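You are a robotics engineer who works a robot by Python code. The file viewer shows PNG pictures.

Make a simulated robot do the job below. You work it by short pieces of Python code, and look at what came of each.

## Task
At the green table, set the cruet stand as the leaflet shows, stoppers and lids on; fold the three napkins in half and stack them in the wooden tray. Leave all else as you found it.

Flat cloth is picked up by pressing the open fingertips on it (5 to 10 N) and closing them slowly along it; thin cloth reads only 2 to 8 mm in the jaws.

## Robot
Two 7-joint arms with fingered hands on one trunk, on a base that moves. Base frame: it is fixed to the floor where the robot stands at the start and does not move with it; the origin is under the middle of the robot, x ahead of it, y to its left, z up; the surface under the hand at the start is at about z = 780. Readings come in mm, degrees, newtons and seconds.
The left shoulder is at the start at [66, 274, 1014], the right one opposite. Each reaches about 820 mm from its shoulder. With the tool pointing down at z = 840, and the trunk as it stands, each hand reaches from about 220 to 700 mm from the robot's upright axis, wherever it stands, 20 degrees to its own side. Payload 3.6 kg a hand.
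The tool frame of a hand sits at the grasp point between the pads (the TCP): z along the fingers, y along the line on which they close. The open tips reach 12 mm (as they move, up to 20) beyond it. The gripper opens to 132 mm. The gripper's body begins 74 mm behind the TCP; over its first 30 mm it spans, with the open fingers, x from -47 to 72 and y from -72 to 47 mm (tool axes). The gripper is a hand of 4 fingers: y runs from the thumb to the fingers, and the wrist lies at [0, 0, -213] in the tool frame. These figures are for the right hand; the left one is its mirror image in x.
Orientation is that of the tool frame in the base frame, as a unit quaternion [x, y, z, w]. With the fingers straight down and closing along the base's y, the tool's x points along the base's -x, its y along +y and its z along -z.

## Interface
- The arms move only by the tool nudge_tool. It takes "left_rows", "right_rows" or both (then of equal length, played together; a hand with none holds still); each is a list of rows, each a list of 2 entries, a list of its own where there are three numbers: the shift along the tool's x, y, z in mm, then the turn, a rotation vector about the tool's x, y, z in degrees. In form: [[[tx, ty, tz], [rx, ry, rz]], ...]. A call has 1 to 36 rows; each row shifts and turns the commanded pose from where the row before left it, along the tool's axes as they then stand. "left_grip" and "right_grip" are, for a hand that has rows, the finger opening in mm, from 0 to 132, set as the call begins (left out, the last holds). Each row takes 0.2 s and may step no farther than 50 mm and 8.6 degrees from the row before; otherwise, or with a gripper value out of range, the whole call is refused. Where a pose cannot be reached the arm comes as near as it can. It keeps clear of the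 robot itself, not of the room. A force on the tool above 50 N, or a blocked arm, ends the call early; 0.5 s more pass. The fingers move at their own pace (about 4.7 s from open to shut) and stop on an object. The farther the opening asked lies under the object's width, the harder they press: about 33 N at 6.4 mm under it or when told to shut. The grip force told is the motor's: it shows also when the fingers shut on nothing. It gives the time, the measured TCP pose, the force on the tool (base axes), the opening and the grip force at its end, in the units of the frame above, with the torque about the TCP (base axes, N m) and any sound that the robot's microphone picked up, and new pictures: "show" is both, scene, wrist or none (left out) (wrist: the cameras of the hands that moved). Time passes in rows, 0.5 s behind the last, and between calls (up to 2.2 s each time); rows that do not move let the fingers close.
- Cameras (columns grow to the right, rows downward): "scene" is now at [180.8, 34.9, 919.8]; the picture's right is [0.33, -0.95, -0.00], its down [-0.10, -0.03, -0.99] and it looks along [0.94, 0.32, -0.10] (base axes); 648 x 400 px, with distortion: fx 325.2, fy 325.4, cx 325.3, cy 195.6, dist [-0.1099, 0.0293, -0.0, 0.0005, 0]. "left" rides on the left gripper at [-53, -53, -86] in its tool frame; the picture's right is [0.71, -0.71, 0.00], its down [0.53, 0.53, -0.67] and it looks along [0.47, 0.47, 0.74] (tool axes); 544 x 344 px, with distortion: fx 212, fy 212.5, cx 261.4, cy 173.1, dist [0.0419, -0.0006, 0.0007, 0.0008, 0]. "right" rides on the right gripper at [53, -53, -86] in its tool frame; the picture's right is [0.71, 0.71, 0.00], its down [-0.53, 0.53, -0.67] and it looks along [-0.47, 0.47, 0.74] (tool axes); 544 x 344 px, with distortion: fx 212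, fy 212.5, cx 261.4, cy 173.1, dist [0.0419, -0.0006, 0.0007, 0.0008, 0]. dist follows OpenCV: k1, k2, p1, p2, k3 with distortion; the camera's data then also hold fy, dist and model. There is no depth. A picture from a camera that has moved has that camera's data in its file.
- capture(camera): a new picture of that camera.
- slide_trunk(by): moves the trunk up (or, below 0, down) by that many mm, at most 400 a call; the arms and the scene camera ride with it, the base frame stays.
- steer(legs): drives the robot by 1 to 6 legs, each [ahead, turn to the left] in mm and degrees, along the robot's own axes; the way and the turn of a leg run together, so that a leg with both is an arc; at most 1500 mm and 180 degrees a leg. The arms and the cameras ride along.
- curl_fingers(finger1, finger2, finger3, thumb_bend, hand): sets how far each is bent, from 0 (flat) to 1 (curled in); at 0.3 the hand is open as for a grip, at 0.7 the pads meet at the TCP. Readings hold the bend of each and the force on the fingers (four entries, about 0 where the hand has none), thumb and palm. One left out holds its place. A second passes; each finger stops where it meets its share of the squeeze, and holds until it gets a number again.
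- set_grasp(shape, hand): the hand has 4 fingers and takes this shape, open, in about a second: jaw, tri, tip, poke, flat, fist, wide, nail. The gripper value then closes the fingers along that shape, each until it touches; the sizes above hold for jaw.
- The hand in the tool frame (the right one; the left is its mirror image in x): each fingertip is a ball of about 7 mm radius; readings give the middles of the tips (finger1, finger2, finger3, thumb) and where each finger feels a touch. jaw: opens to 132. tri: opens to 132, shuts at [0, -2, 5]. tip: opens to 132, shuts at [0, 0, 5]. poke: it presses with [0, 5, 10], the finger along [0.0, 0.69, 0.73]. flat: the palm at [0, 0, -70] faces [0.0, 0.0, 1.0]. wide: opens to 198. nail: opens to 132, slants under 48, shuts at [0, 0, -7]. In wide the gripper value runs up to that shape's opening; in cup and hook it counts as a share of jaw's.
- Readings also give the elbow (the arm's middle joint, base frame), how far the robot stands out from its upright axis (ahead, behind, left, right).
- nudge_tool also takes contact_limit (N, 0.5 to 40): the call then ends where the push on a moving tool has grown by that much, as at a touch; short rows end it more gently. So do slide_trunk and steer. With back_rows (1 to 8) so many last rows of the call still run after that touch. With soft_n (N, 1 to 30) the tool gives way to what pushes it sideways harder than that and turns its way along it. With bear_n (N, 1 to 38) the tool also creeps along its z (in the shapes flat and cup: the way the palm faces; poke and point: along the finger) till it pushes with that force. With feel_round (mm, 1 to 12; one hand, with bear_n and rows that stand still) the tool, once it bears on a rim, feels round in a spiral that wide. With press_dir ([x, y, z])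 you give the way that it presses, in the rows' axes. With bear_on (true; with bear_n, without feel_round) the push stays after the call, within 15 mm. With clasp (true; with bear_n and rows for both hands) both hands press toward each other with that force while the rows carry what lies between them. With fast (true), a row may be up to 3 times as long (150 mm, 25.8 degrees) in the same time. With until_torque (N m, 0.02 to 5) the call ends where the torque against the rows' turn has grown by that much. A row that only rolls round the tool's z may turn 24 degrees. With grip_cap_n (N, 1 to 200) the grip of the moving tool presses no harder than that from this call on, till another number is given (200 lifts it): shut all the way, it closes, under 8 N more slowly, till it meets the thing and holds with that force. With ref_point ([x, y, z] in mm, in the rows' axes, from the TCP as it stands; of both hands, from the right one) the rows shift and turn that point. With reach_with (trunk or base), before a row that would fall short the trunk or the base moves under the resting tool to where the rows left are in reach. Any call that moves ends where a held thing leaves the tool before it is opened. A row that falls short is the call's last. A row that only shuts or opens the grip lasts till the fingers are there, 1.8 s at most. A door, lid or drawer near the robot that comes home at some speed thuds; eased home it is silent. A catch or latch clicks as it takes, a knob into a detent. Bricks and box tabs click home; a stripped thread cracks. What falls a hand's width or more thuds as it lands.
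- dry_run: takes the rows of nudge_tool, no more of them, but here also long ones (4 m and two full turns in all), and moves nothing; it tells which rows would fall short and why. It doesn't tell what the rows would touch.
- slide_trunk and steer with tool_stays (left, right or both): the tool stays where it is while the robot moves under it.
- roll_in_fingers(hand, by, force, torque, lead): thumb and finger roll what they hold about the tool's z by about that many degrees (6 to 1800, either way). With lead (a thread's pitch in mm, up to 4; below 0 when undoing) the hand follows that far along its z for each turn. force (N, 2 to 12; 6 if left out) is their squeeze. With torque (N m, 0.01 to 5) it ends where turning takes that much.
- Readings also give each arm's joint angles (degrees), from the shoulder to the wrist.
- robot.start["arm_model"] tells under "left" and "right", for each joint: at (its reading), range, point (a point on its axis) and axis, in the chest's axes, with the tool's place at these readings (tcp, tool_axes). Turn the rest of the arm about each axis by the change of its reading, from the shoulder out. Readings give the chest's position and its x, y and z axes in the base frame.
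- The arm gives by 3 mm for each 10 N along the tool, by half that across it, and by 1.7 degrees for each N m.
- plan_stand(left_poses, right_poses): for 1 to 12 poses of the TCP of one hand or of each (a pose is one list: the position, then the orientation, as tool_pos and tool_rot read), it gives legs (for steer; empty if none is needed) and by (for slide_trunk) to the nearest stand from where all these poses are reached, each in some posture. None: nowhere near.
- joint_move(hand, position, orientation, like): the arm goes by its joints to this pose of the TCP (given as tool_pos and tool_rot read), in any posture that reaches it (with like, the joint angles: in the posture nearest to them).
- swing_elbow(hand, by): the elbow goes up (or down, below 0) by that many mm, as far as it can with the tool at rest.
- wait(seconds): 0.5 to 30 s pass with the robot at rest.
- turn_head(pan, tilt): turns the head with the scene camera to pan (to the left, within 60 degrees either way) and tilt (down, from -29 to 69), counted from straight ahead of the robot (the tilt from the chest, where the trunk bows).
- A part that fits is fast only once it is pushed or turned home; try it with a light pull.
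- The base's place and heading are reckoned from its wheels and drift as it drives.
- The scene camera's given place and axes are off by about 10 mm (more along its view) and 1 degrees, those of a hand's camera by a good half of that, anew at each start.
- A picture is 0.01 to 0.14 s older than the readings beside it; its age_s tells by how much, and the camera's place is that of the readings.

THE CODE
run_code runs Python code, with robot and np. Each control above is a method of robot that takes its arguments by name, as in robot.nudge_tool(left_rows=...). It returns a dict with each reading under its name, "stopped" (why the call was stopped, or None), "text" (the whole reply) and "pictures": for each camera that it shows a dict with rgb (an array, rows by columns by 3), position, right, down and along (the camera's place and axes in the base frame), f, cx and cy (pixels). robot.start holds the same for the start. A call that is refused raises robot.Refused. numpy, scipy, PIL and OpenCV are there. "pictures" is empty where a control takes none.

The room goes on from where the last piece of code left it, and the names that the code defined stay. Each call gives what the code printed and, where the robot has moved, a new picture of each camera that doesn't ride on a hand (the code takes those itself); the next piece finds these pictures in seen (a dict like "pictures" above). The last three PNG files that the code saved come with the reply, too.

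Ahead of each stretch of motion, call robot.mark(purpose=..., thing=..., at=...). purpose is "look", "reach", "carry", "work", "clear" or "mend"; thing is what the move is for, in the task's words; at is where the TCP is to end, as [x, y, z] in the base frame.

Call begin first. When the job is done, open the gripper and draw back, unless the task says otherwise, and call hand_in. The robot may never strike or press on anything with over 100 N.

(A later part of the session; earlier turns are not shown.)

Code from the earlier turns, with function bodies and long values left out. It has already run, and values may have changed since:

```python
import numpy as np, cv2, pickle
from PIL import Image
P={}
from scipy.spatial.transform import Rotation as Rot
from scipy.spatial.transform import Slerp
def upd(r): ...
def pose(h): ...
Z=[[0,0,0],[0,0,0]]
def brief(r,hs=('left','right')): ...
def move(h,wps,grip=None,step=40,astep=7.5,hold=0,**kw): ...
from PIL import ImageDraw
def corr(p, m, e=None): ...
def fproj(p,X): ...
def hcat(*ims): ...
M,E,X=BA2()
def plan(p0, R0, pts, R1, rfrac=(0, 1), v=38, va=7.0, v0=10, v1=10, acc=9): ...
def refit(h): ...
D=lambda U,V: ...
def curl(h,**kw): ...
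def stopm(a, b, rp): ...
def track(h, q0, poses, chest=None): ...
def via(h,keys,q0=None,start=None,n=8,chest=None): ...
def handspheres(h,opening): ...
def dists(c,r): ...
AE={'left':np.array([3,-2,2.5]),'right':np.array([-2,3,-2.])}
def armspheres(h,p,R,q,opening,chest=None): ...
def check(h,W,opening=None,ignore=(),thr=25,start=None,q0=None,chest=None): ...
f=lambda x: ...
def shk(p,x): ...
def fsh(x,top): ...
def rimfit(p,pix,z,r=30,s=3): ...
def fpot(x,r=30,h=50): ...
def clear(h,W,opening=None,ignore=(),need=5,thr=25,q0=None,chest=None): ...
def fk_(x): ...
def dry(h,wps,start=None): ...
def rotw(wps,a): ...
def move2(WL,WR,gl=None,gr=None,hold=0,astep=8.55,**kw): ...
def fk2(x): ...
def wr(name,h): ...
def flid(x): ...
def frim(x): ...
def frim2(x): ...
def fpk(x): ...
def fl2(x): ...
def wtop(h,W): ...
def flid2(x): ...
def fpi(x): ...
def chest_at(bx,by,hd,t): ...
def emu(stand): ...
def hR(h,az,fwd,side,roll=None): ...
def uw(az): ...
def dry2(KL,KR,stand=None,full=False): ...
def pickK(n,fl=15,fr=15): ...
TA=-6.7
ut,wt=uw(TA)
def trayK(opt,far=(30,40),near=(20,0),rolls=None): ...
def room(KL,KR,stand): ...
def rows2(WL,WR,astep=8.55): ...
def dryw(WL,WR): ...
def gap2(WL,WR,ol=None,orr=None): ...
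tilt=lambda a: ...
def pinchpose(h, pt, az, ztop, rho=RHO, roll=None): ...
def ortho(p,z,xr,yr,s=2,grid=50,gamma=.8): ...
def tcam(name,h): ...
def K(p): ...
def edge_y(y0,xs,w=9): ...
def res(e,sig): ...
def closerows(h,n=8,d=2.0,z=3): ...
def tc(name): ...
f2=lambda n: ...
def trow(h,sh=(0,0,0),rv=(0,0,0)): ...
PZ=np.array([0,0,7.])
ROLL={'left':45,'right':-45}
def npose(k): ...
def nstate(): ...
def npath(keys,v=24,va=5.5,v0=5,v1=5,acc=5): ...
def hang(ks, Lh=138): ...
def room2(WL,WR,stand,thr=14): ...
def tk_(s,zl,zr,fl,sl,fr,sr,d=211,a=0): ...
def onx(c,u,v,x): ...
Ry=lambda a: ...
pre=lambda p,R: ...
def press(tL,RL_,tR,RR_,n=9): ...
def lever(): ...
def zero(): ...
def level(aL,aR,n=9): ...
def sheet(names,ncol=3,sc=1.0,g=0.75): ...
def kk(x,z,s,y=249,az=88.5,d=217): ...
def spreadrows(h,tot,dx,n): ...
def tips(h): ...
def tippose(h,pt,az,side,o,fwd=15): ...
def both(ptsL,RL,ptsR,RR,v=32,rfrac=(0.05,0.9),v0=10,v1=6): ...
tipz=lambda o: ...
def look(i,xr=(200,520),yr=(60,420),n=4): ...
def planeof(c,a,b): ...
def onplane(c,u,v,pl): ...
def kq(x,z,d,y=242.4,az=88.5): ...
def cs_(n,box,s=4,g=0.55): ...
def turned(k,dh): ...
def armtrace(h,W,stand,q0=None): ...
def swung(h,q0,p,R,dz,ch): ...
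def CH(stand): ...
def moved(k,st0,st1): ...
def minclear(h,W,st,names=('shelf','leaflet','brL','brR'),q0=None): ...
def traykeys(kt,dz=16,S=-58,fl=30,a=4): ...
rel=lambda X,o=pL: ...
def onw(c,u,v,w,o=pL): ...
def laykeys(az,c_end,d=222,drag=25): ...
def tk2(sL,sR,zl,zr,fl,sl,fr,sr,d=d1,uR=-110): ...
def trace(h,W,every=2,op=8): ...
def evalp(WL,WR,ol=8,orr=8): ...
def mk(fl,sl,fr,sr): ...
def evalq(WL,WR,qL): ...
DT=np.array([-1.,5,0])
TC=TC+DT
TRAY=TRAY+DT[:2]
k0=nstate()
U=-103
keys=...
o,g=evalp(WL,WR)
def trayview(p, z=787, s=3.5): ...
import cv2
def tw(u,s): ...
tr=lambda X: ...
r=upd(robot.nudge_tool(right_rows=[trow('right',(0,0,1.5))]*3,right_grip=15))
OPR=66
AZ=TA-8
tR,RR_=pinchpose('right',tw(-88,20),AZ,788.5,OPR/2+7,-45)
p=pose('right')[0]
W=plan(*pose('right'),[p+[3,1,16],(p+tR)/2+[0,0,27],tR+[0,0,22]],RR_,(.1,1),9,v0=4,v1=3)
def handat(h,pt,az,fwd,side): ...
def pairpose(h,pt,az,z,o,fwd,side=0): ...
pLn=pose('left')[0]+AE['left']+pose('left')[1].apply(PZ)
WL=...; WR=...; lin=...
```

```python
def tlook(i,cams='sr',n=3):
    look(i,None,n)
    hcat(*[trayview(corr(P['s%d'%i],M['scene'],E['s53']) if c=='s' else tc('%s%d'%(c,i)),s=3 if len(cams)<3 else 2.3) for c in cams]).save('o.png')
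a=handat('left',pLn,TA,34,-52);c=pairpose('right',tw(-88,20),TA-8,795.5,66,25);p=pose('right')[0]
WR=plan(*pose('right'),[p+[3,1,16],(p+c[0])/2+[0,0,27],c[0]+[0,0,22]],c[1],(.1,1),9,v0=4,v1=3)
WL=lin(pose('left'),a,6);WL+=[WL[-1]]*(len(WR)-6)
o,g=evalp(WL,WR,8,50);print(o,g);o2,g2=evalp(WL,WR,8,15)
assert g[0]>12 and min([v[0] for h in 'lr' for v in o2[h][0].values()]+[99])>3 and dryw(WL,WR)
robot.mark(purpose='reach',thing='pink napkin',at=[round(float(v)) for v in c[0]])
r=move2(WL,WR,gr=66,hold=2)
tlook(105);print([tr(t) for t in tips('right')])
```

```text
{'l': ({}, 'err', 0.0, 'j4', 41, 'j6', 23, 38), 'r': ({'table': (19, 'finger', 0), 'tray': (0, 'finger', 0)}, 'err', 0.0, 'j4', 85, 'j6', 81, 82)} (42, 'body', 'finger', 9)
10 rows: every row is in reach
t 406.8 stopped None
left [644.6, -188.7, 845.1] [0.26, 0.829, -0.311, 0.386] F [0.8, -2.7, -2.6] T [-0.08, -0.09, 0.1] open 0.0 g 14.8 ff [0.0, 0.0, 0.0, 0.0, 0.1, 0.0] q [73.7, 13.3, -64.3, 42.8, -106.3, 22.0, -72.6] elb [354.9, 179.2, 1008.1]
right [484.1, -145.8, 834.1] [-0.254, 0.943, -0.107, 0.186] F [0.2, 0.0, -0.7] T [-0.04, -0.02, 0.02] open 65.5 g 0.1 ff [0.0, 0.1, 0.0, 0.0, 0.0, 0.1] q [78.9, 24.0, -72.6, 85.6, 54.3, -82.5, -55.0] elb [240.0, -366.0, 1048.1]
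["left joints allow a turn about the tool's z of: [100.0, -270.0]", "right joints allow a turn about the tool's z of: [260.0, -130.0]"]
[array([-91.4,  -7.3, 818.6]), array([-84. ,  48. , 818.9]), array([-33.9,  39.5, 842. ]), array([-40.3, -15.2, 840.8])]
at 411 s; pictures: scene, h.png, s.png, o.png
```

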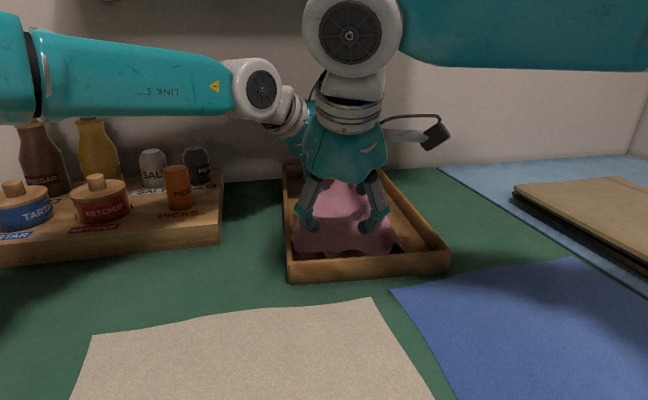

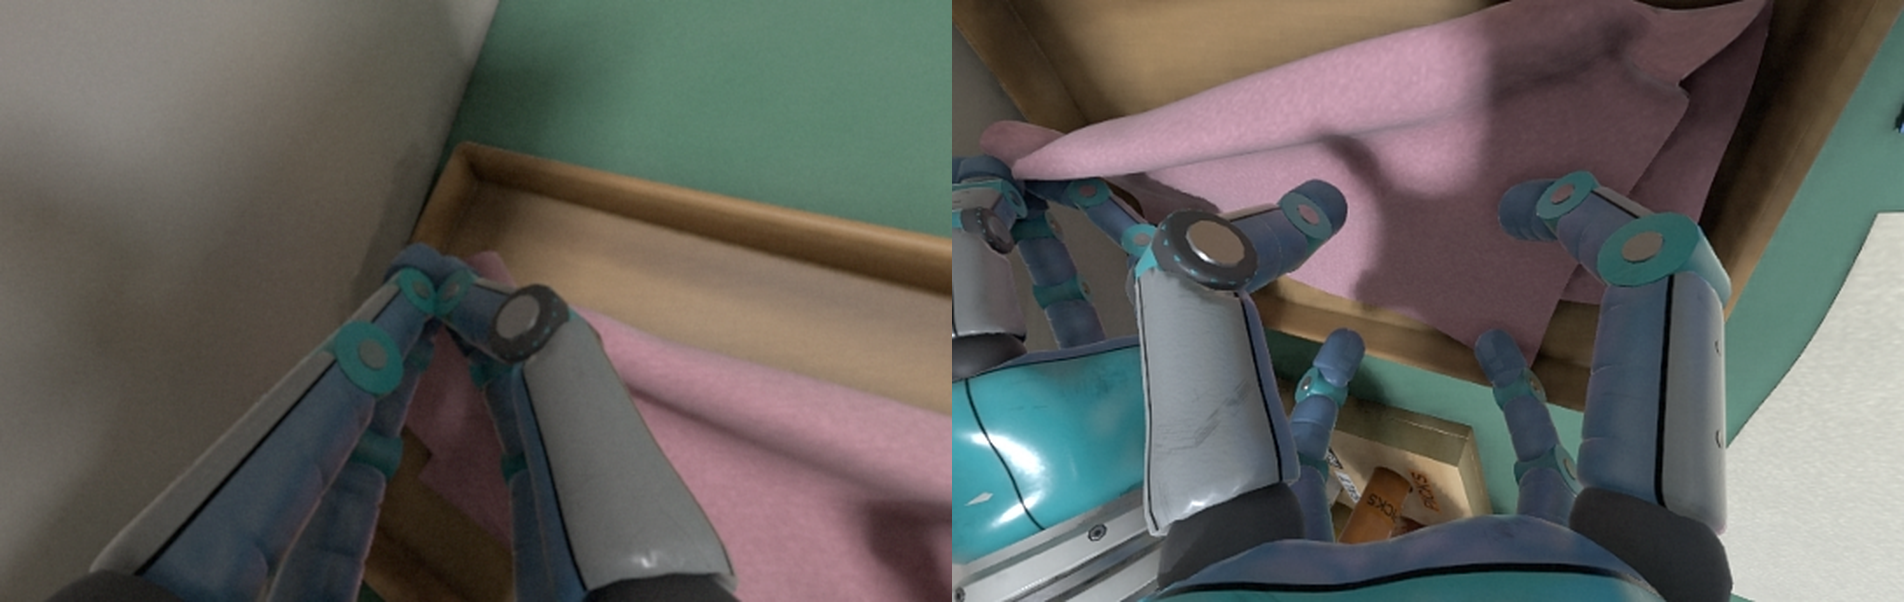

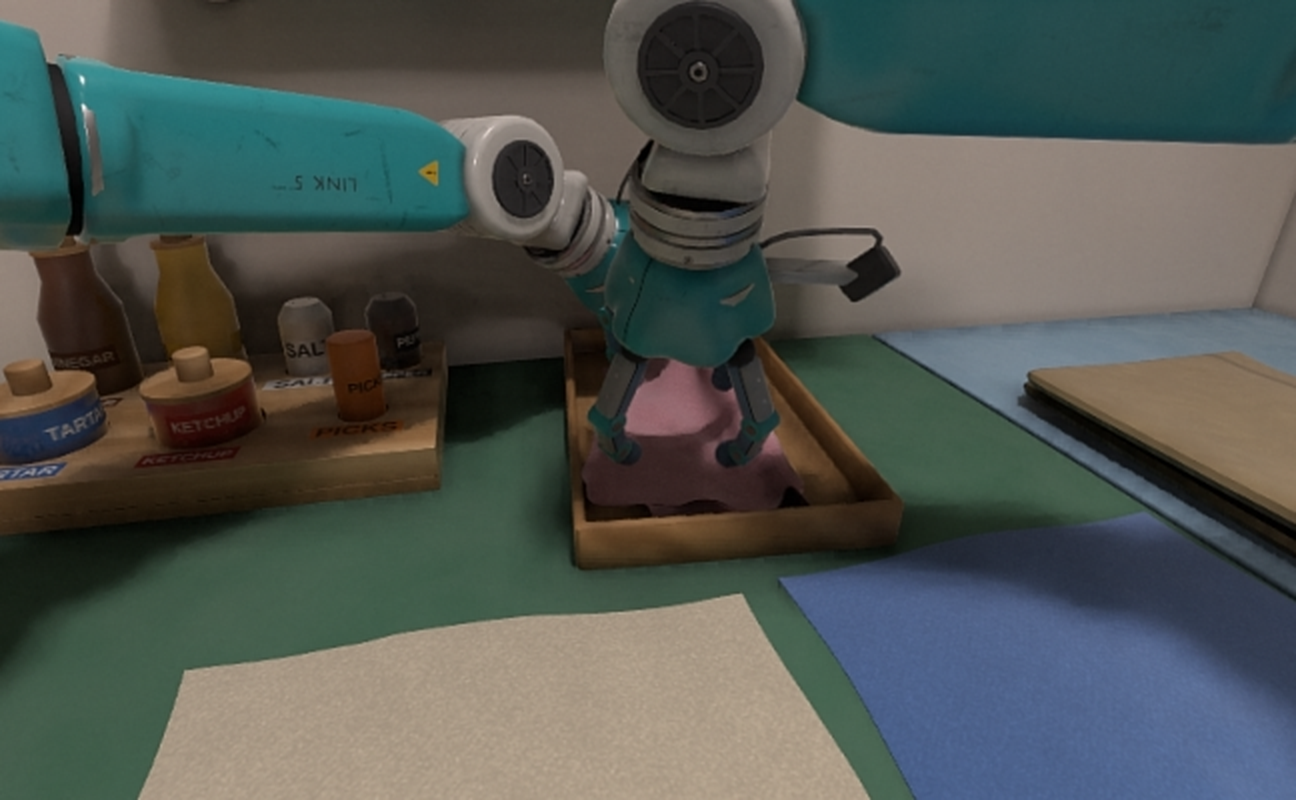

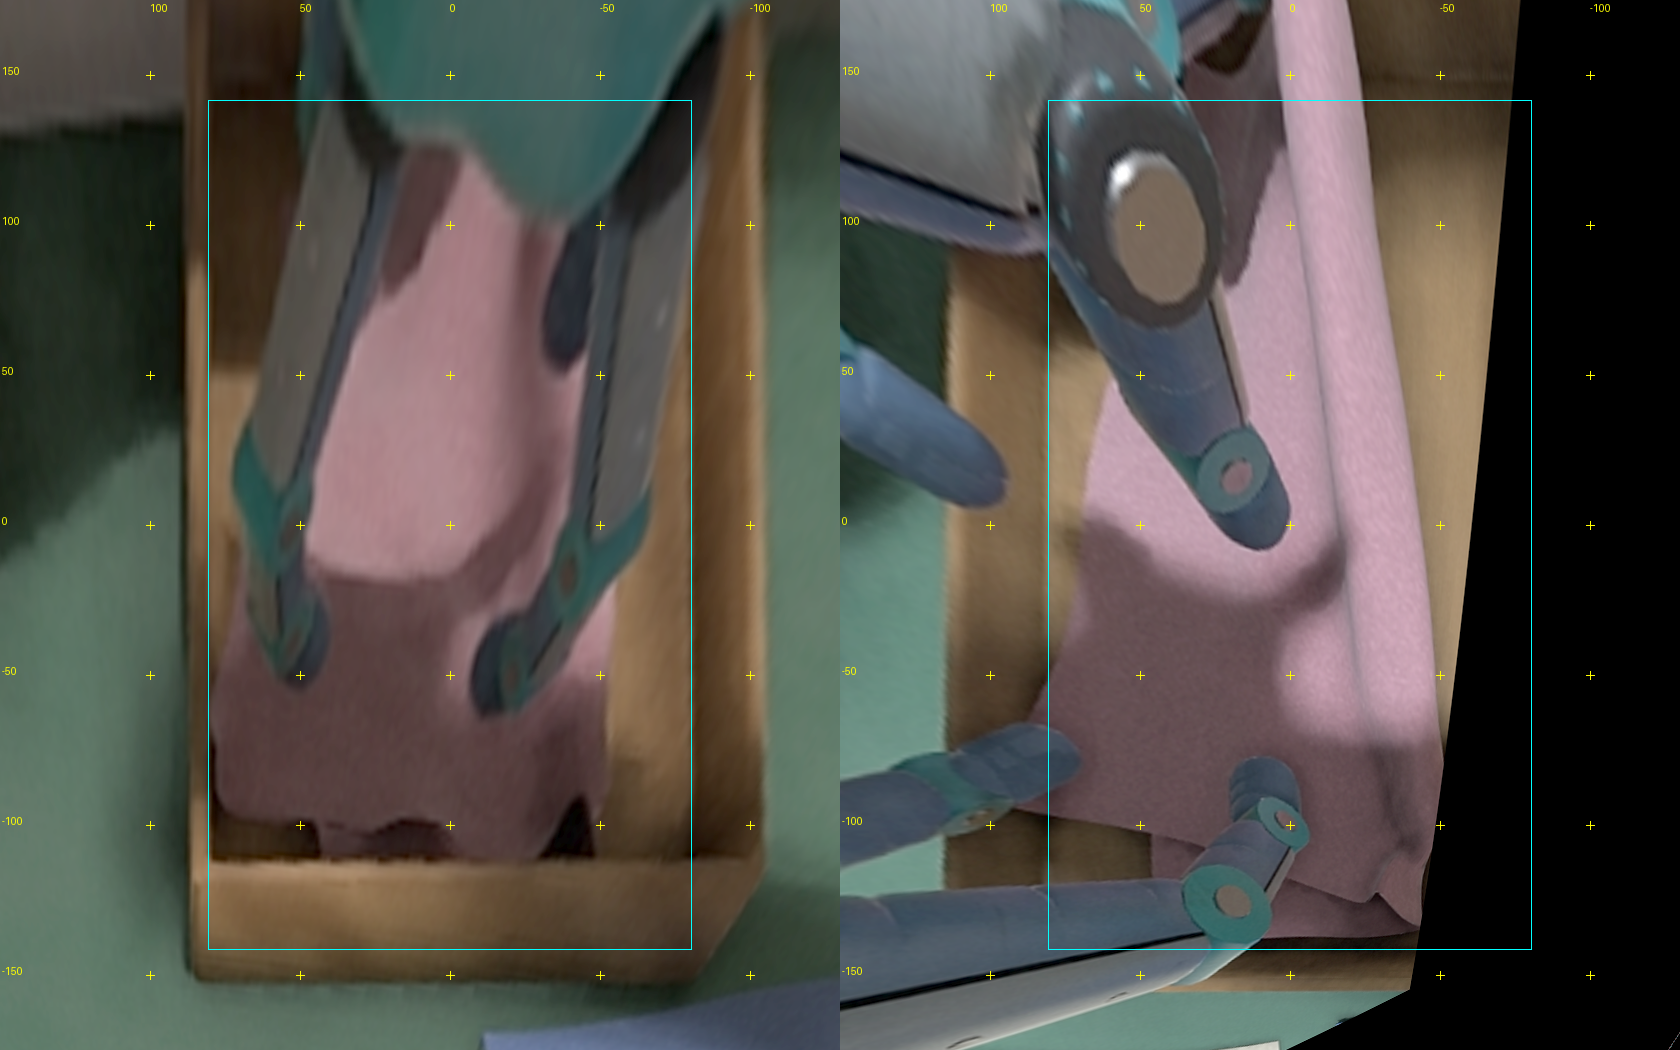

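```python
AZ=TA-16;c=pairpose('right',tw(-89,20.5),AZ,795,66,25)
W=[((pose('right')[0]+c[0])/2+[0,0,3],c[1]),(c[0]+[0,0,7],c[1]),(c[0]+[0,0,3],c[1])]
clear('right',W,66,need=3);assert gap2([pose('left')],W,8,66)>10
F0=zero();robot.mark(purpose='reach',thing='pink napkin',at=[round(float(v)) for v in c[0]])
r=move('right',W,astep=8.55)
r=upd(robot.nudge_tool(right_rows=[Z]*5,bear_n=7));brief(r,['right']);lv=lever();print([tr(t) for t in tips('right')])
if abs(lv[1])>14:
    r=upd(robot.nudge_tool(right_rows=[trow('right',rv=uw(AZ)[0]*np.clip(-lv[1]/25,-1.3,1.3))]+[Z]*3,bear_n=7));brief(r,['right']);lever()
tlook(106,n=2);print([tr(t) for t in tips('right')])
```

```text
3 rows; ikerr 0.0 q [ 77.  21. -74.  82.  52. -84. -48.] {'table': (11.5, 'finger', 2), 'tray': (14.5, 'finger', 2)}
gap between arms (43, 'body', 'finger', 0)
t 412.0 stopped None
right [482.3, -147.9, 814.9] [-0.189, 0.958, -0.121, 0.181] F [-0.2, -0.6, 3.3] T [-0.04, 0.07, 0.04] open 65.5 g 0.1 ff [0.0, 0.1, 0.1, 0.1, 0.0, 0.0] q [77.5, 21.5, -73.5, 82.9, 51.7, -84.4, -47.6] elb [241.0, -355.1, 1036.0]
["right joints allow a turn about the tool's z of: [250.0, -130.0]"]
t 413.4 stopped None
right [482.3, -148.1, 814.8] [-0.19, 0.958, -0.12, 0.179] F [-0.8, 0.4, 6.7] T [-0.13, 0.18, -0.01] open 65.4 g 0.0 ff [0.1, 0.0, 0.1, 0.0, 0.0, 0.0] q [77.5, 21.4, -73.4, 82.6, 51.9, -84.4, -47.9] elb [241.0, -355.1, 1036.0]
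["right joints allow a turn about the tool's z of: [240.0, -130.0]"]
load off the middle toward the far tip, mm (left,right): [17.2 21.6]
[array([-95.9,  -6. , 799.3]), array([-82.2,  48.7, 799.4]), array([-32.7,  32.7, 822.7]), array([-46.4, -20.8, 821.6])]
t 414.6 stopped None
right [483.3, -147.5, 815.0] [-0.191, 0.957, -0.125, 0.178] F [-0.2, 1.1, 7.7] T [-0.01, 0.18, 0.0] open 65.5 g 0.1 ff [0.1, 0.1, 0.1, 0.0, 0.0, 0.0] q [77.8, 20.9, -73.7, 82.0, 51.8, -84.8, -48.1] elb [242.0, -352.0, 1036.0]
["right joints allow a turn about the tool's z of: [240.0, -130.0]"]
load off the middle toward the far tip, mm (left,right): [36.7  7.3]
[array([-95.5,  -6.1, 800. ]), array([-80. ,  47.5, 798.6]), array([-31.8,  33.5, 822.8]), array([-45.5, -19.9, 822.2])]
at 417 s; pictures: scene, h.png, s.png, o.png
```

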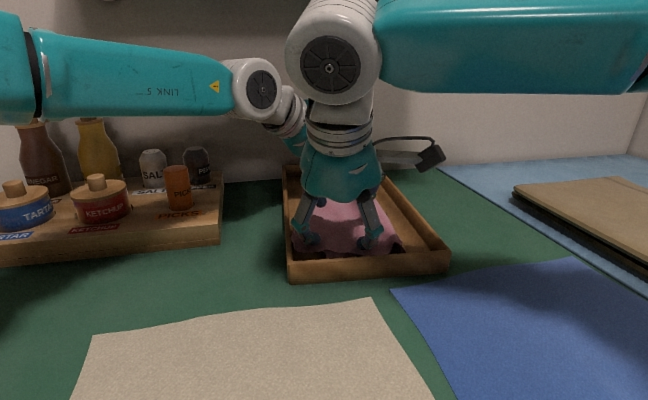

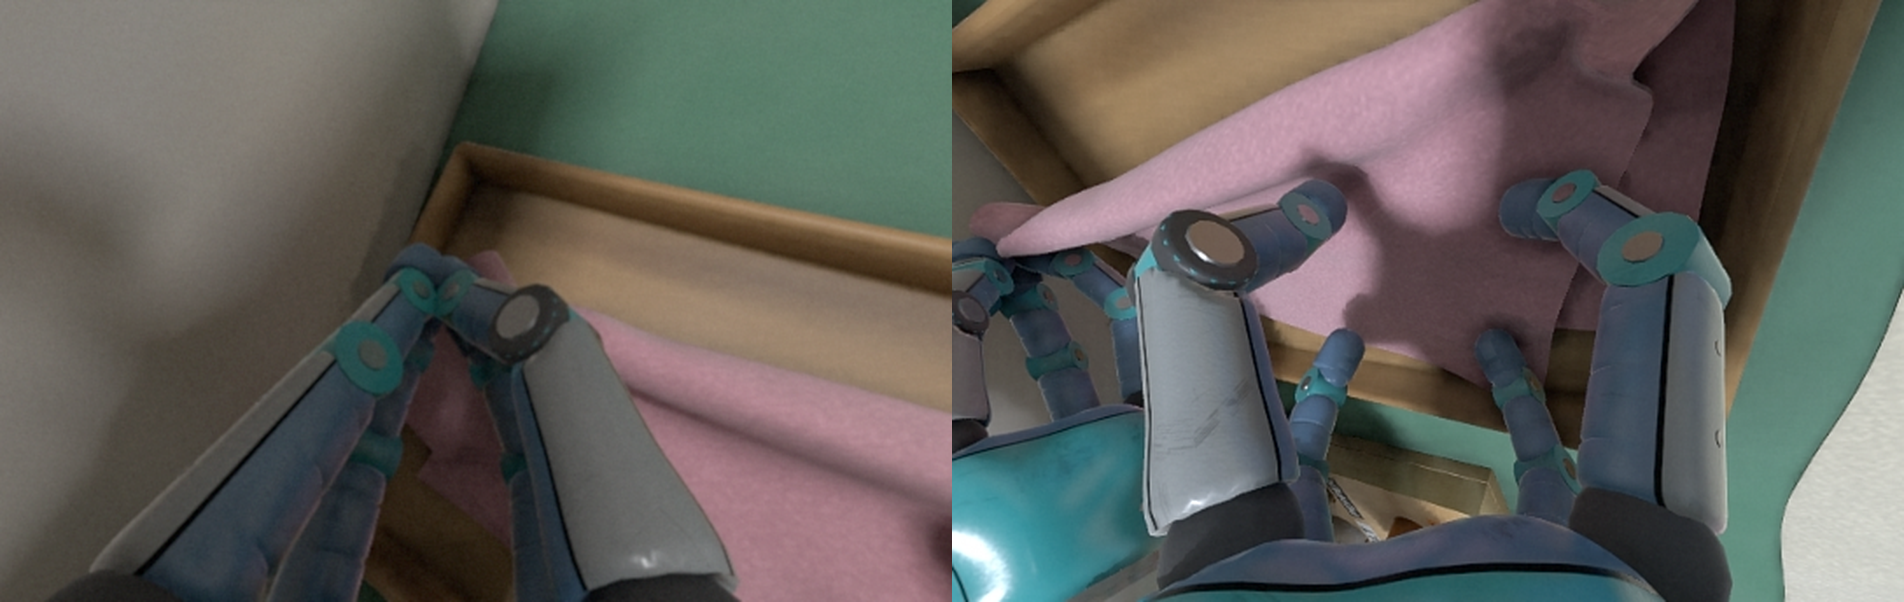

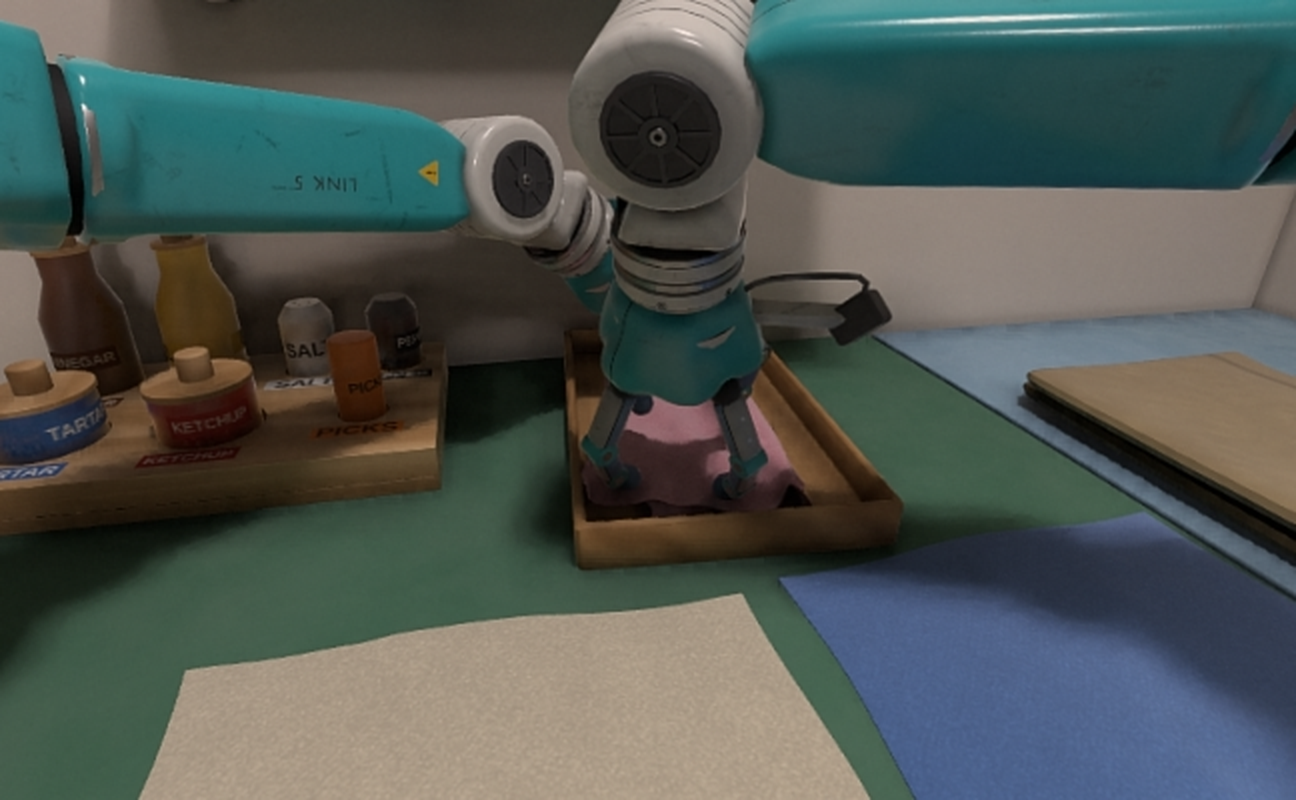

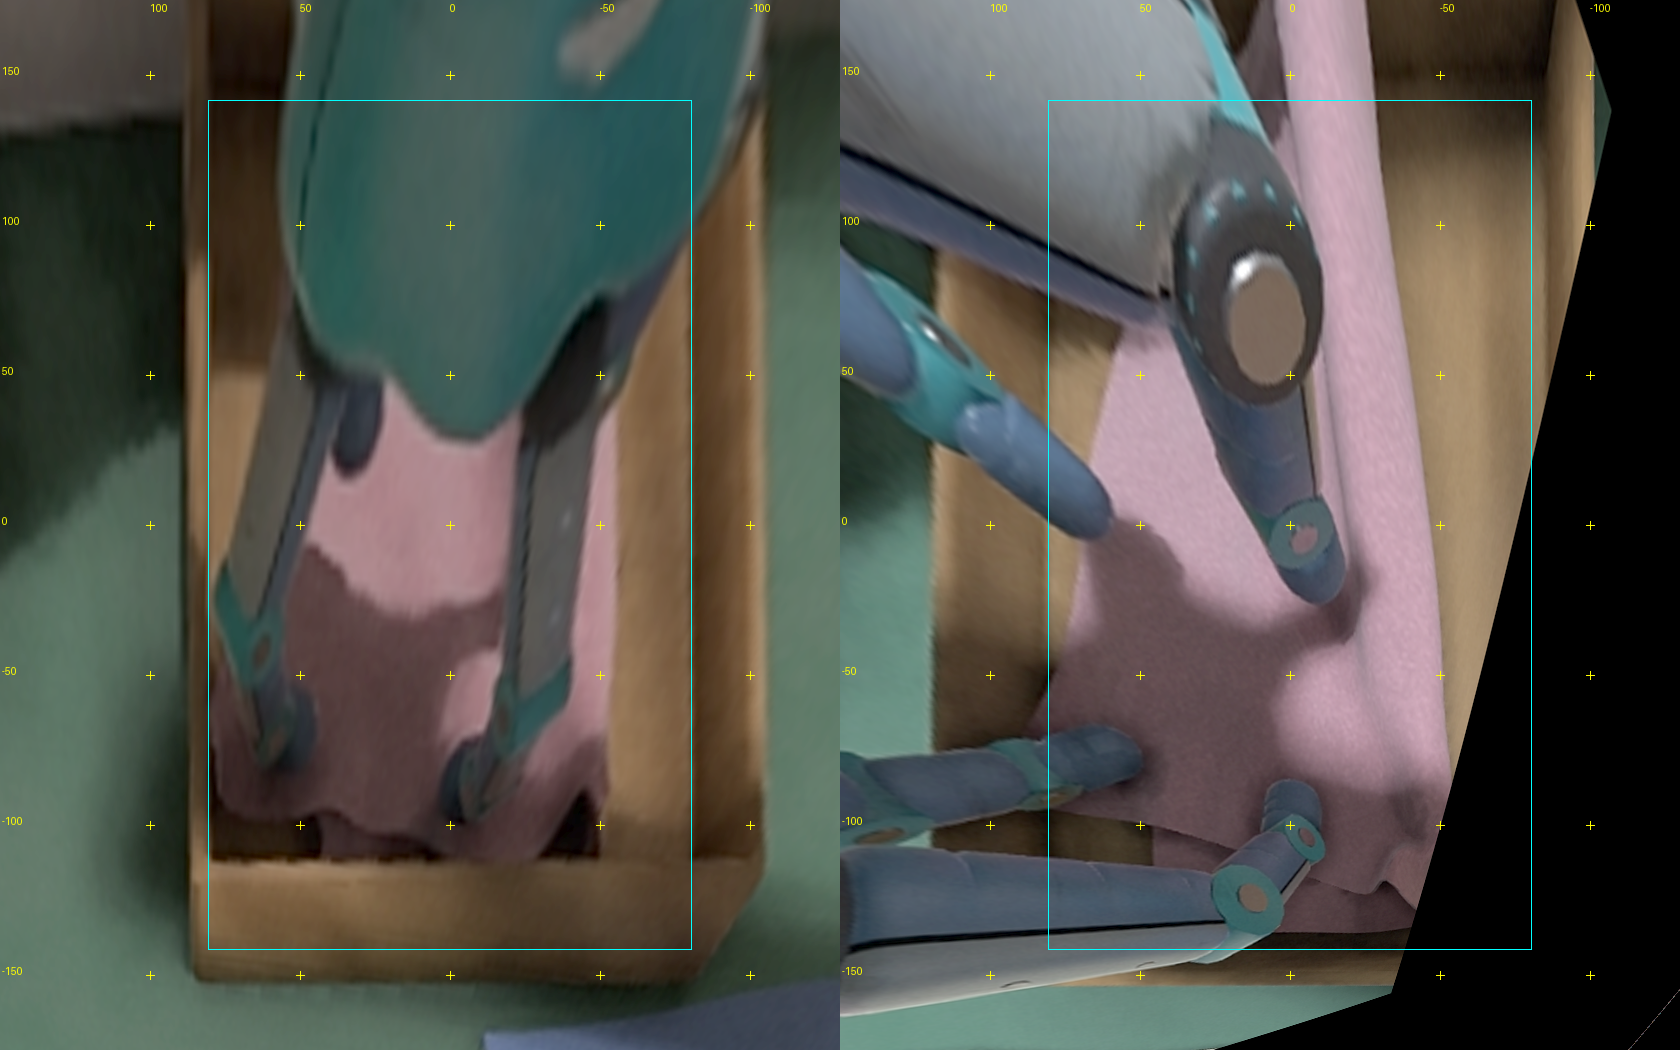

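```python
p,R=pose('right');tp=tips('right');c0=(tp[0]+tp[1])/2;c1=np.r_[tw(-111,-15),c0[2]]
ts=np.cumsum([1,2,3,4,4,4,4,4,4,3,2,1]);ts=ts/ts[-1];WR=[];WL=[]
a=pose('left');b=handat('left',np.r_[tw(99,-39),816],TA,38,-40);sl=Slerp([0,1],Rot.concatenate([a[1],b[1]]))
for t in ts:
    Q=Rot.from_euler('z',16*t,degrees=True);WR.append((c0+(c1-c0)*t+Q.apply(p+AE['right']-c0)-AE['right'],Q*R,50))
    q=a[0]+(b[0]-a[0])*[t,t,t**1.6];WL.append((q,sl(t),50))
o,g=evalp(WL,WR,8,66);print(o,g)
assert g[0]>12 and min([v[0] for h in 'lr' for v in o[h][0].values()]+[99])>=1 and dryw(WL,WR)
robot.mark(purpose='work',thing='pink napkin',at=[round(float(v)) for v in WR[-1][0]])
r=move2(WL,WR)
tlook(107,'srl',n=2);print([tr(t) for t in tips('right')])
```

```text
{'l': ({'table': (17, 'finger', 11)}, 'err', 0.0, 'j4', 34, 'j6', 21, 26), 'r': ({'table': (12, 'finger', 0), 'tray': (8, 'finger', 11)}, 'err', 0.0, 'j4', 82, 'j6', 78, 84)} (37, 'wrist', 'body', 11)
12 rows: every row is in reach
t 419.9 stopped None
left [628.7, -212.1, 816.5] [0.289, 0.849, -0.204, 0.393] F [1.3, -2.1, -2.4] T [-0.03, -0.05, 0.06] open 0.0 g 14.6 ff [0.1, 0.0, 0.0, 0.0, 0.0, 0.0] q [77.7, 5.2, -71.5, 35.9, -124.7, 27.3, -55.6] elb [338.9, 132.9, 1015.1]
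right [458.5, -174.3, 814.8] [-0.322, 0.922, -0.101, 0.193] F [0.9, 1.3, 4.7] T [-0.07, 0.14, -0.04] open 65.5 g 0.1 ff [0.1, 0.0, 0.1, 0.0, 0.0, 0.1] q [75.1, 31.6, -74.6, 95.4, 52.7, -78.6, -59.9] elb [220.9, -409.0, 1039.9]
["left joints allow a turn about the tool's z of: [130.0, -210.0]", "right joints allow a turn about the tool's z of: [210.0, -110.0]"]
[array([-110.1,  -43.1,  799.9]), array([-109.8,   12.7,  798.3]), array([-59.7,  12.5, 822.5]), array([-58.1, -42.7, 822.1])]
at 421 s; pictures: scene, h.png, s.png, o.png
```

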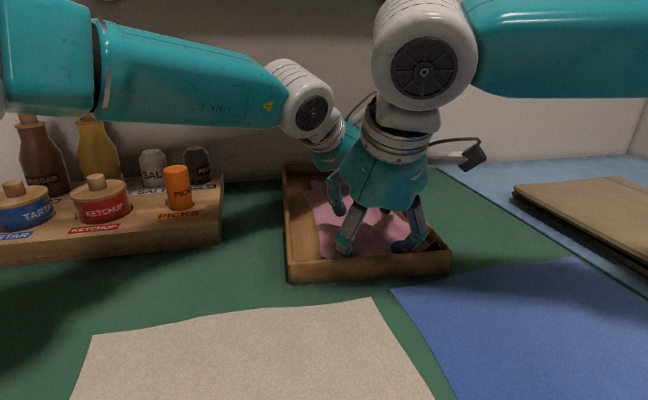

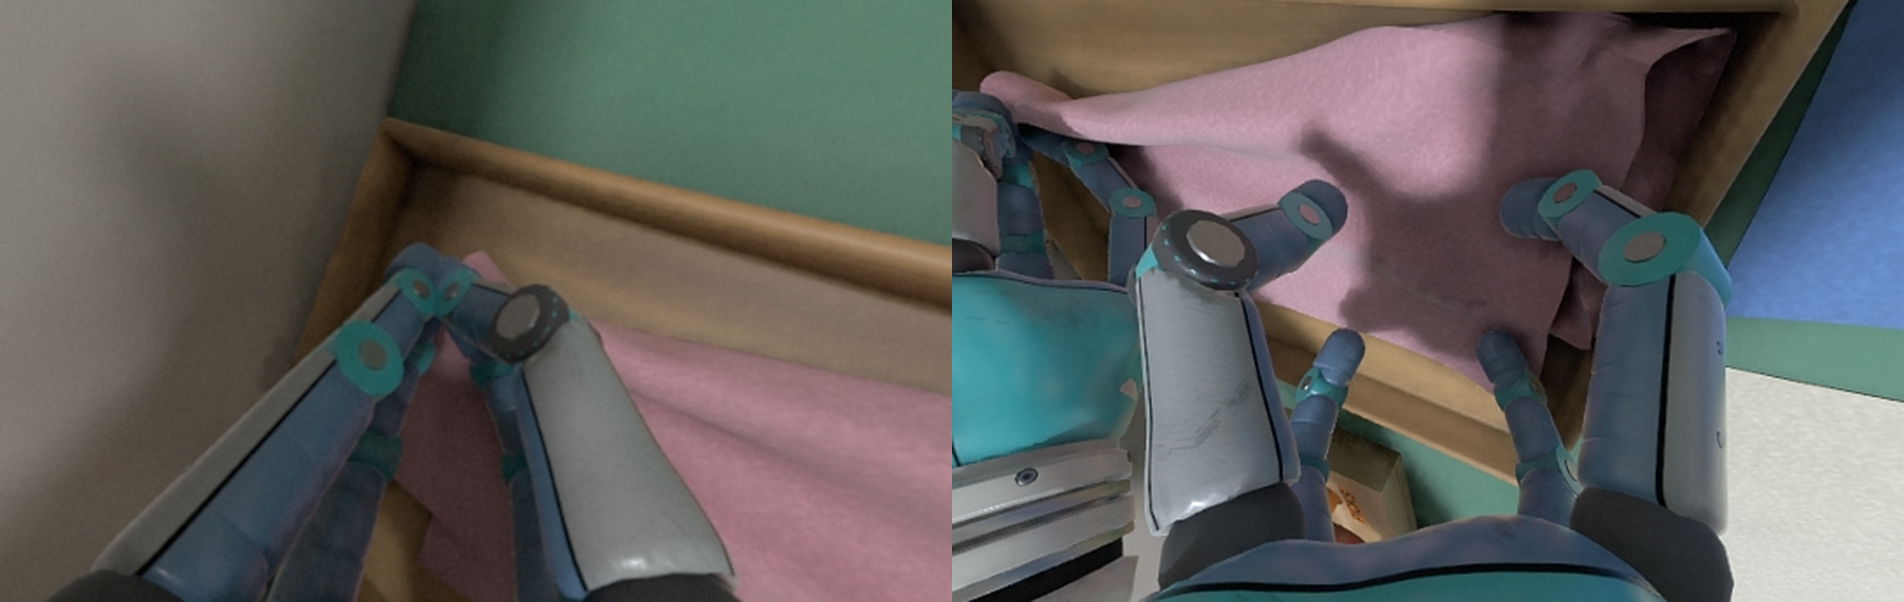

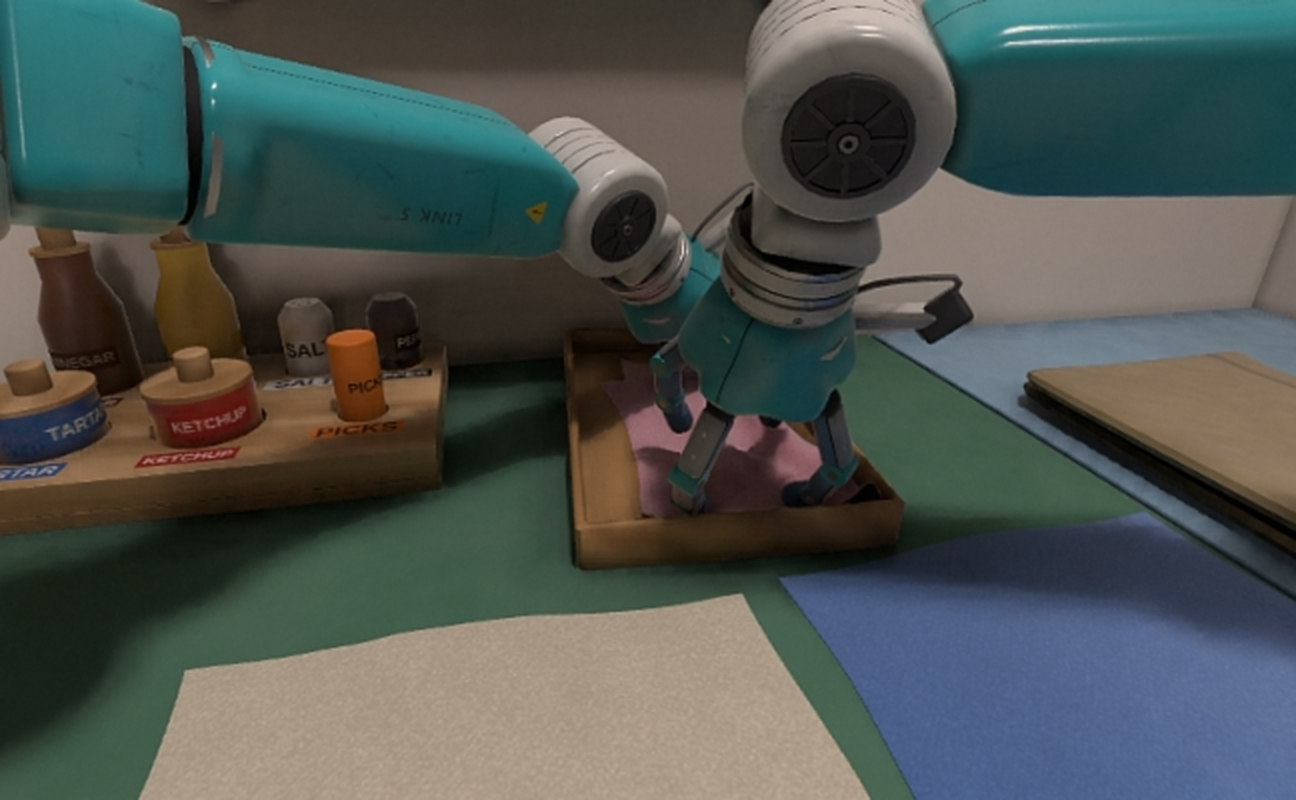

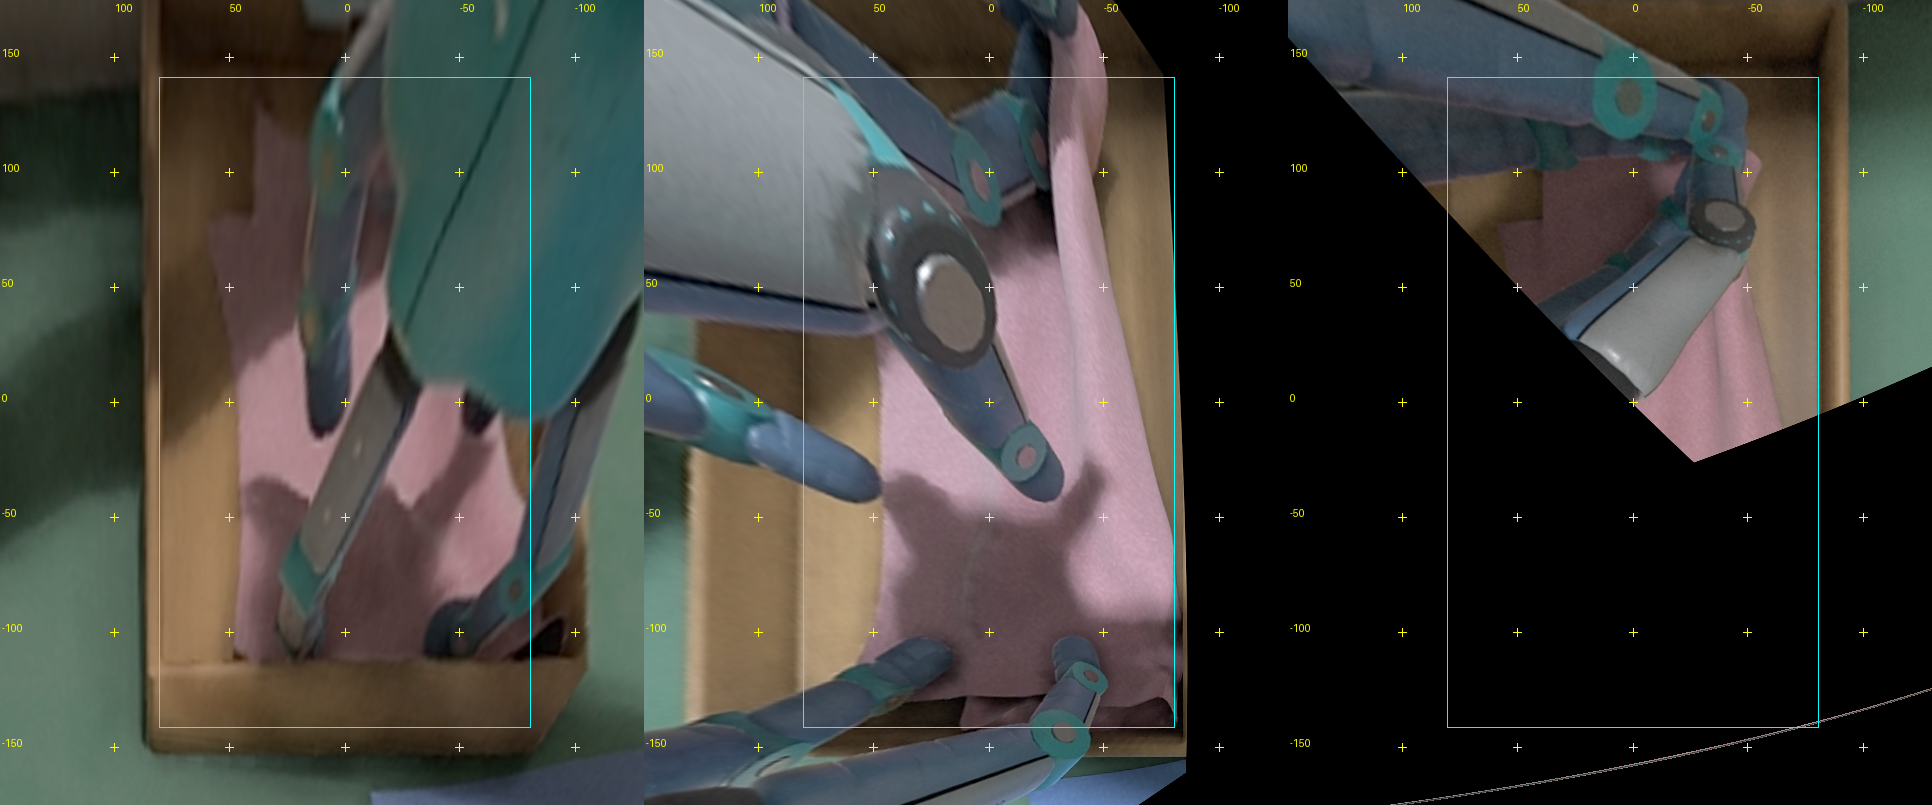

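```python
p,R=pose('right');tp=tips('right');c0=(tp[0]+tp[1])/2;c1=np.r_[tw(-80,22),c0[2]];WR=[];WL=[]
a=pose('left');b=handat('left',np.r_[tw(116,-18),832],TA,34,-50);sl=Slerp([0,1],Rot.concatenate([a[1],b[1]]))
for t in ts:
    Q=Rot.from_euler('z',-16*t,degrees=True);WR.append((c0+(c1-c0)*t+Q.apply(p+AE['right']-c0)-AE['right']-[0,0,.5*min(1,4*t)],Q*R,50))
    WL.append((a[0]+(b[0]-a[0])*t,sl(t),50))
o,g=evalp(WL,WR,8,66);print(o,g)
assert g[0]>12 and min([v[0] for h in 'lr' for v in o[h][0].values()]+[99])>=1 and dryw(WL,WR)
robot.mark(purpose='mend',thing='pink napkin',at=[round(float(v)) for v in WR[-1][0]])
r=move2(WL,WR)
tlook(108,'srl',n=2);print([tr(t) for t in tips('right')])
```

```text
{'l': ({'table': (17, 'finger', 0), 'tray': (22, 'finger', 11)}, 'err', 0.0, 'j4', 33, 'j6', 22, 26), 'r': ({'table': (12, 'finger', 11), 'tray': (10, 'finger', 0)}, 'err', 0.0, 'j4', 79, 'j6', 78, 83)} (38, 'wrist', 'body', 0)
12 rows: every row is in reach
t 423.5 stopped None
left [648.6, -193.4, 832.5] [0.267, 0.833, -0.295, 0.385] F [0.8, -2.5, -2.0] T [-0.03, -0.06, 0.09] open 0.0 g 15.1 ff [0.1, 0.1, 0.2, 0.1, 0.0, 0.0] q [74.6, 9.1, -63.4, 35.0, -101.9, 22.3, -80.4] elb [346.9, 158.1, 1008.0]
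right [489.6, -148.4, 815.0] [-0.191, 0.957, -0.128, 0.176] F [-1.1, -1.3, 7.9] T [-0.06, 0.23, 0.05] open 65.4 g 0.1 ff [0.3, 0.3, 0.0, 0.0, 0.0, 0.1] q [78.0, 20.1, -73.4, 79.8, 51.9, -84.4, -49.5] elb [243.0, -348.0, 1036.1]
["left joints allow a turn about the tool's z of: [90.0, -270.0]", "right joints allow a turn about the tool's z of: [200.0, -120.0]"]
[array([-88.5,  -5.1, 799.6]), array([-73.6,  47.2, 798.4]), array([-25.4,  33.4, 822.6]), array([-39.1, -20.1, 822.4])]
at 423 s; pictures: scene, h.png, s.png, o.png
```

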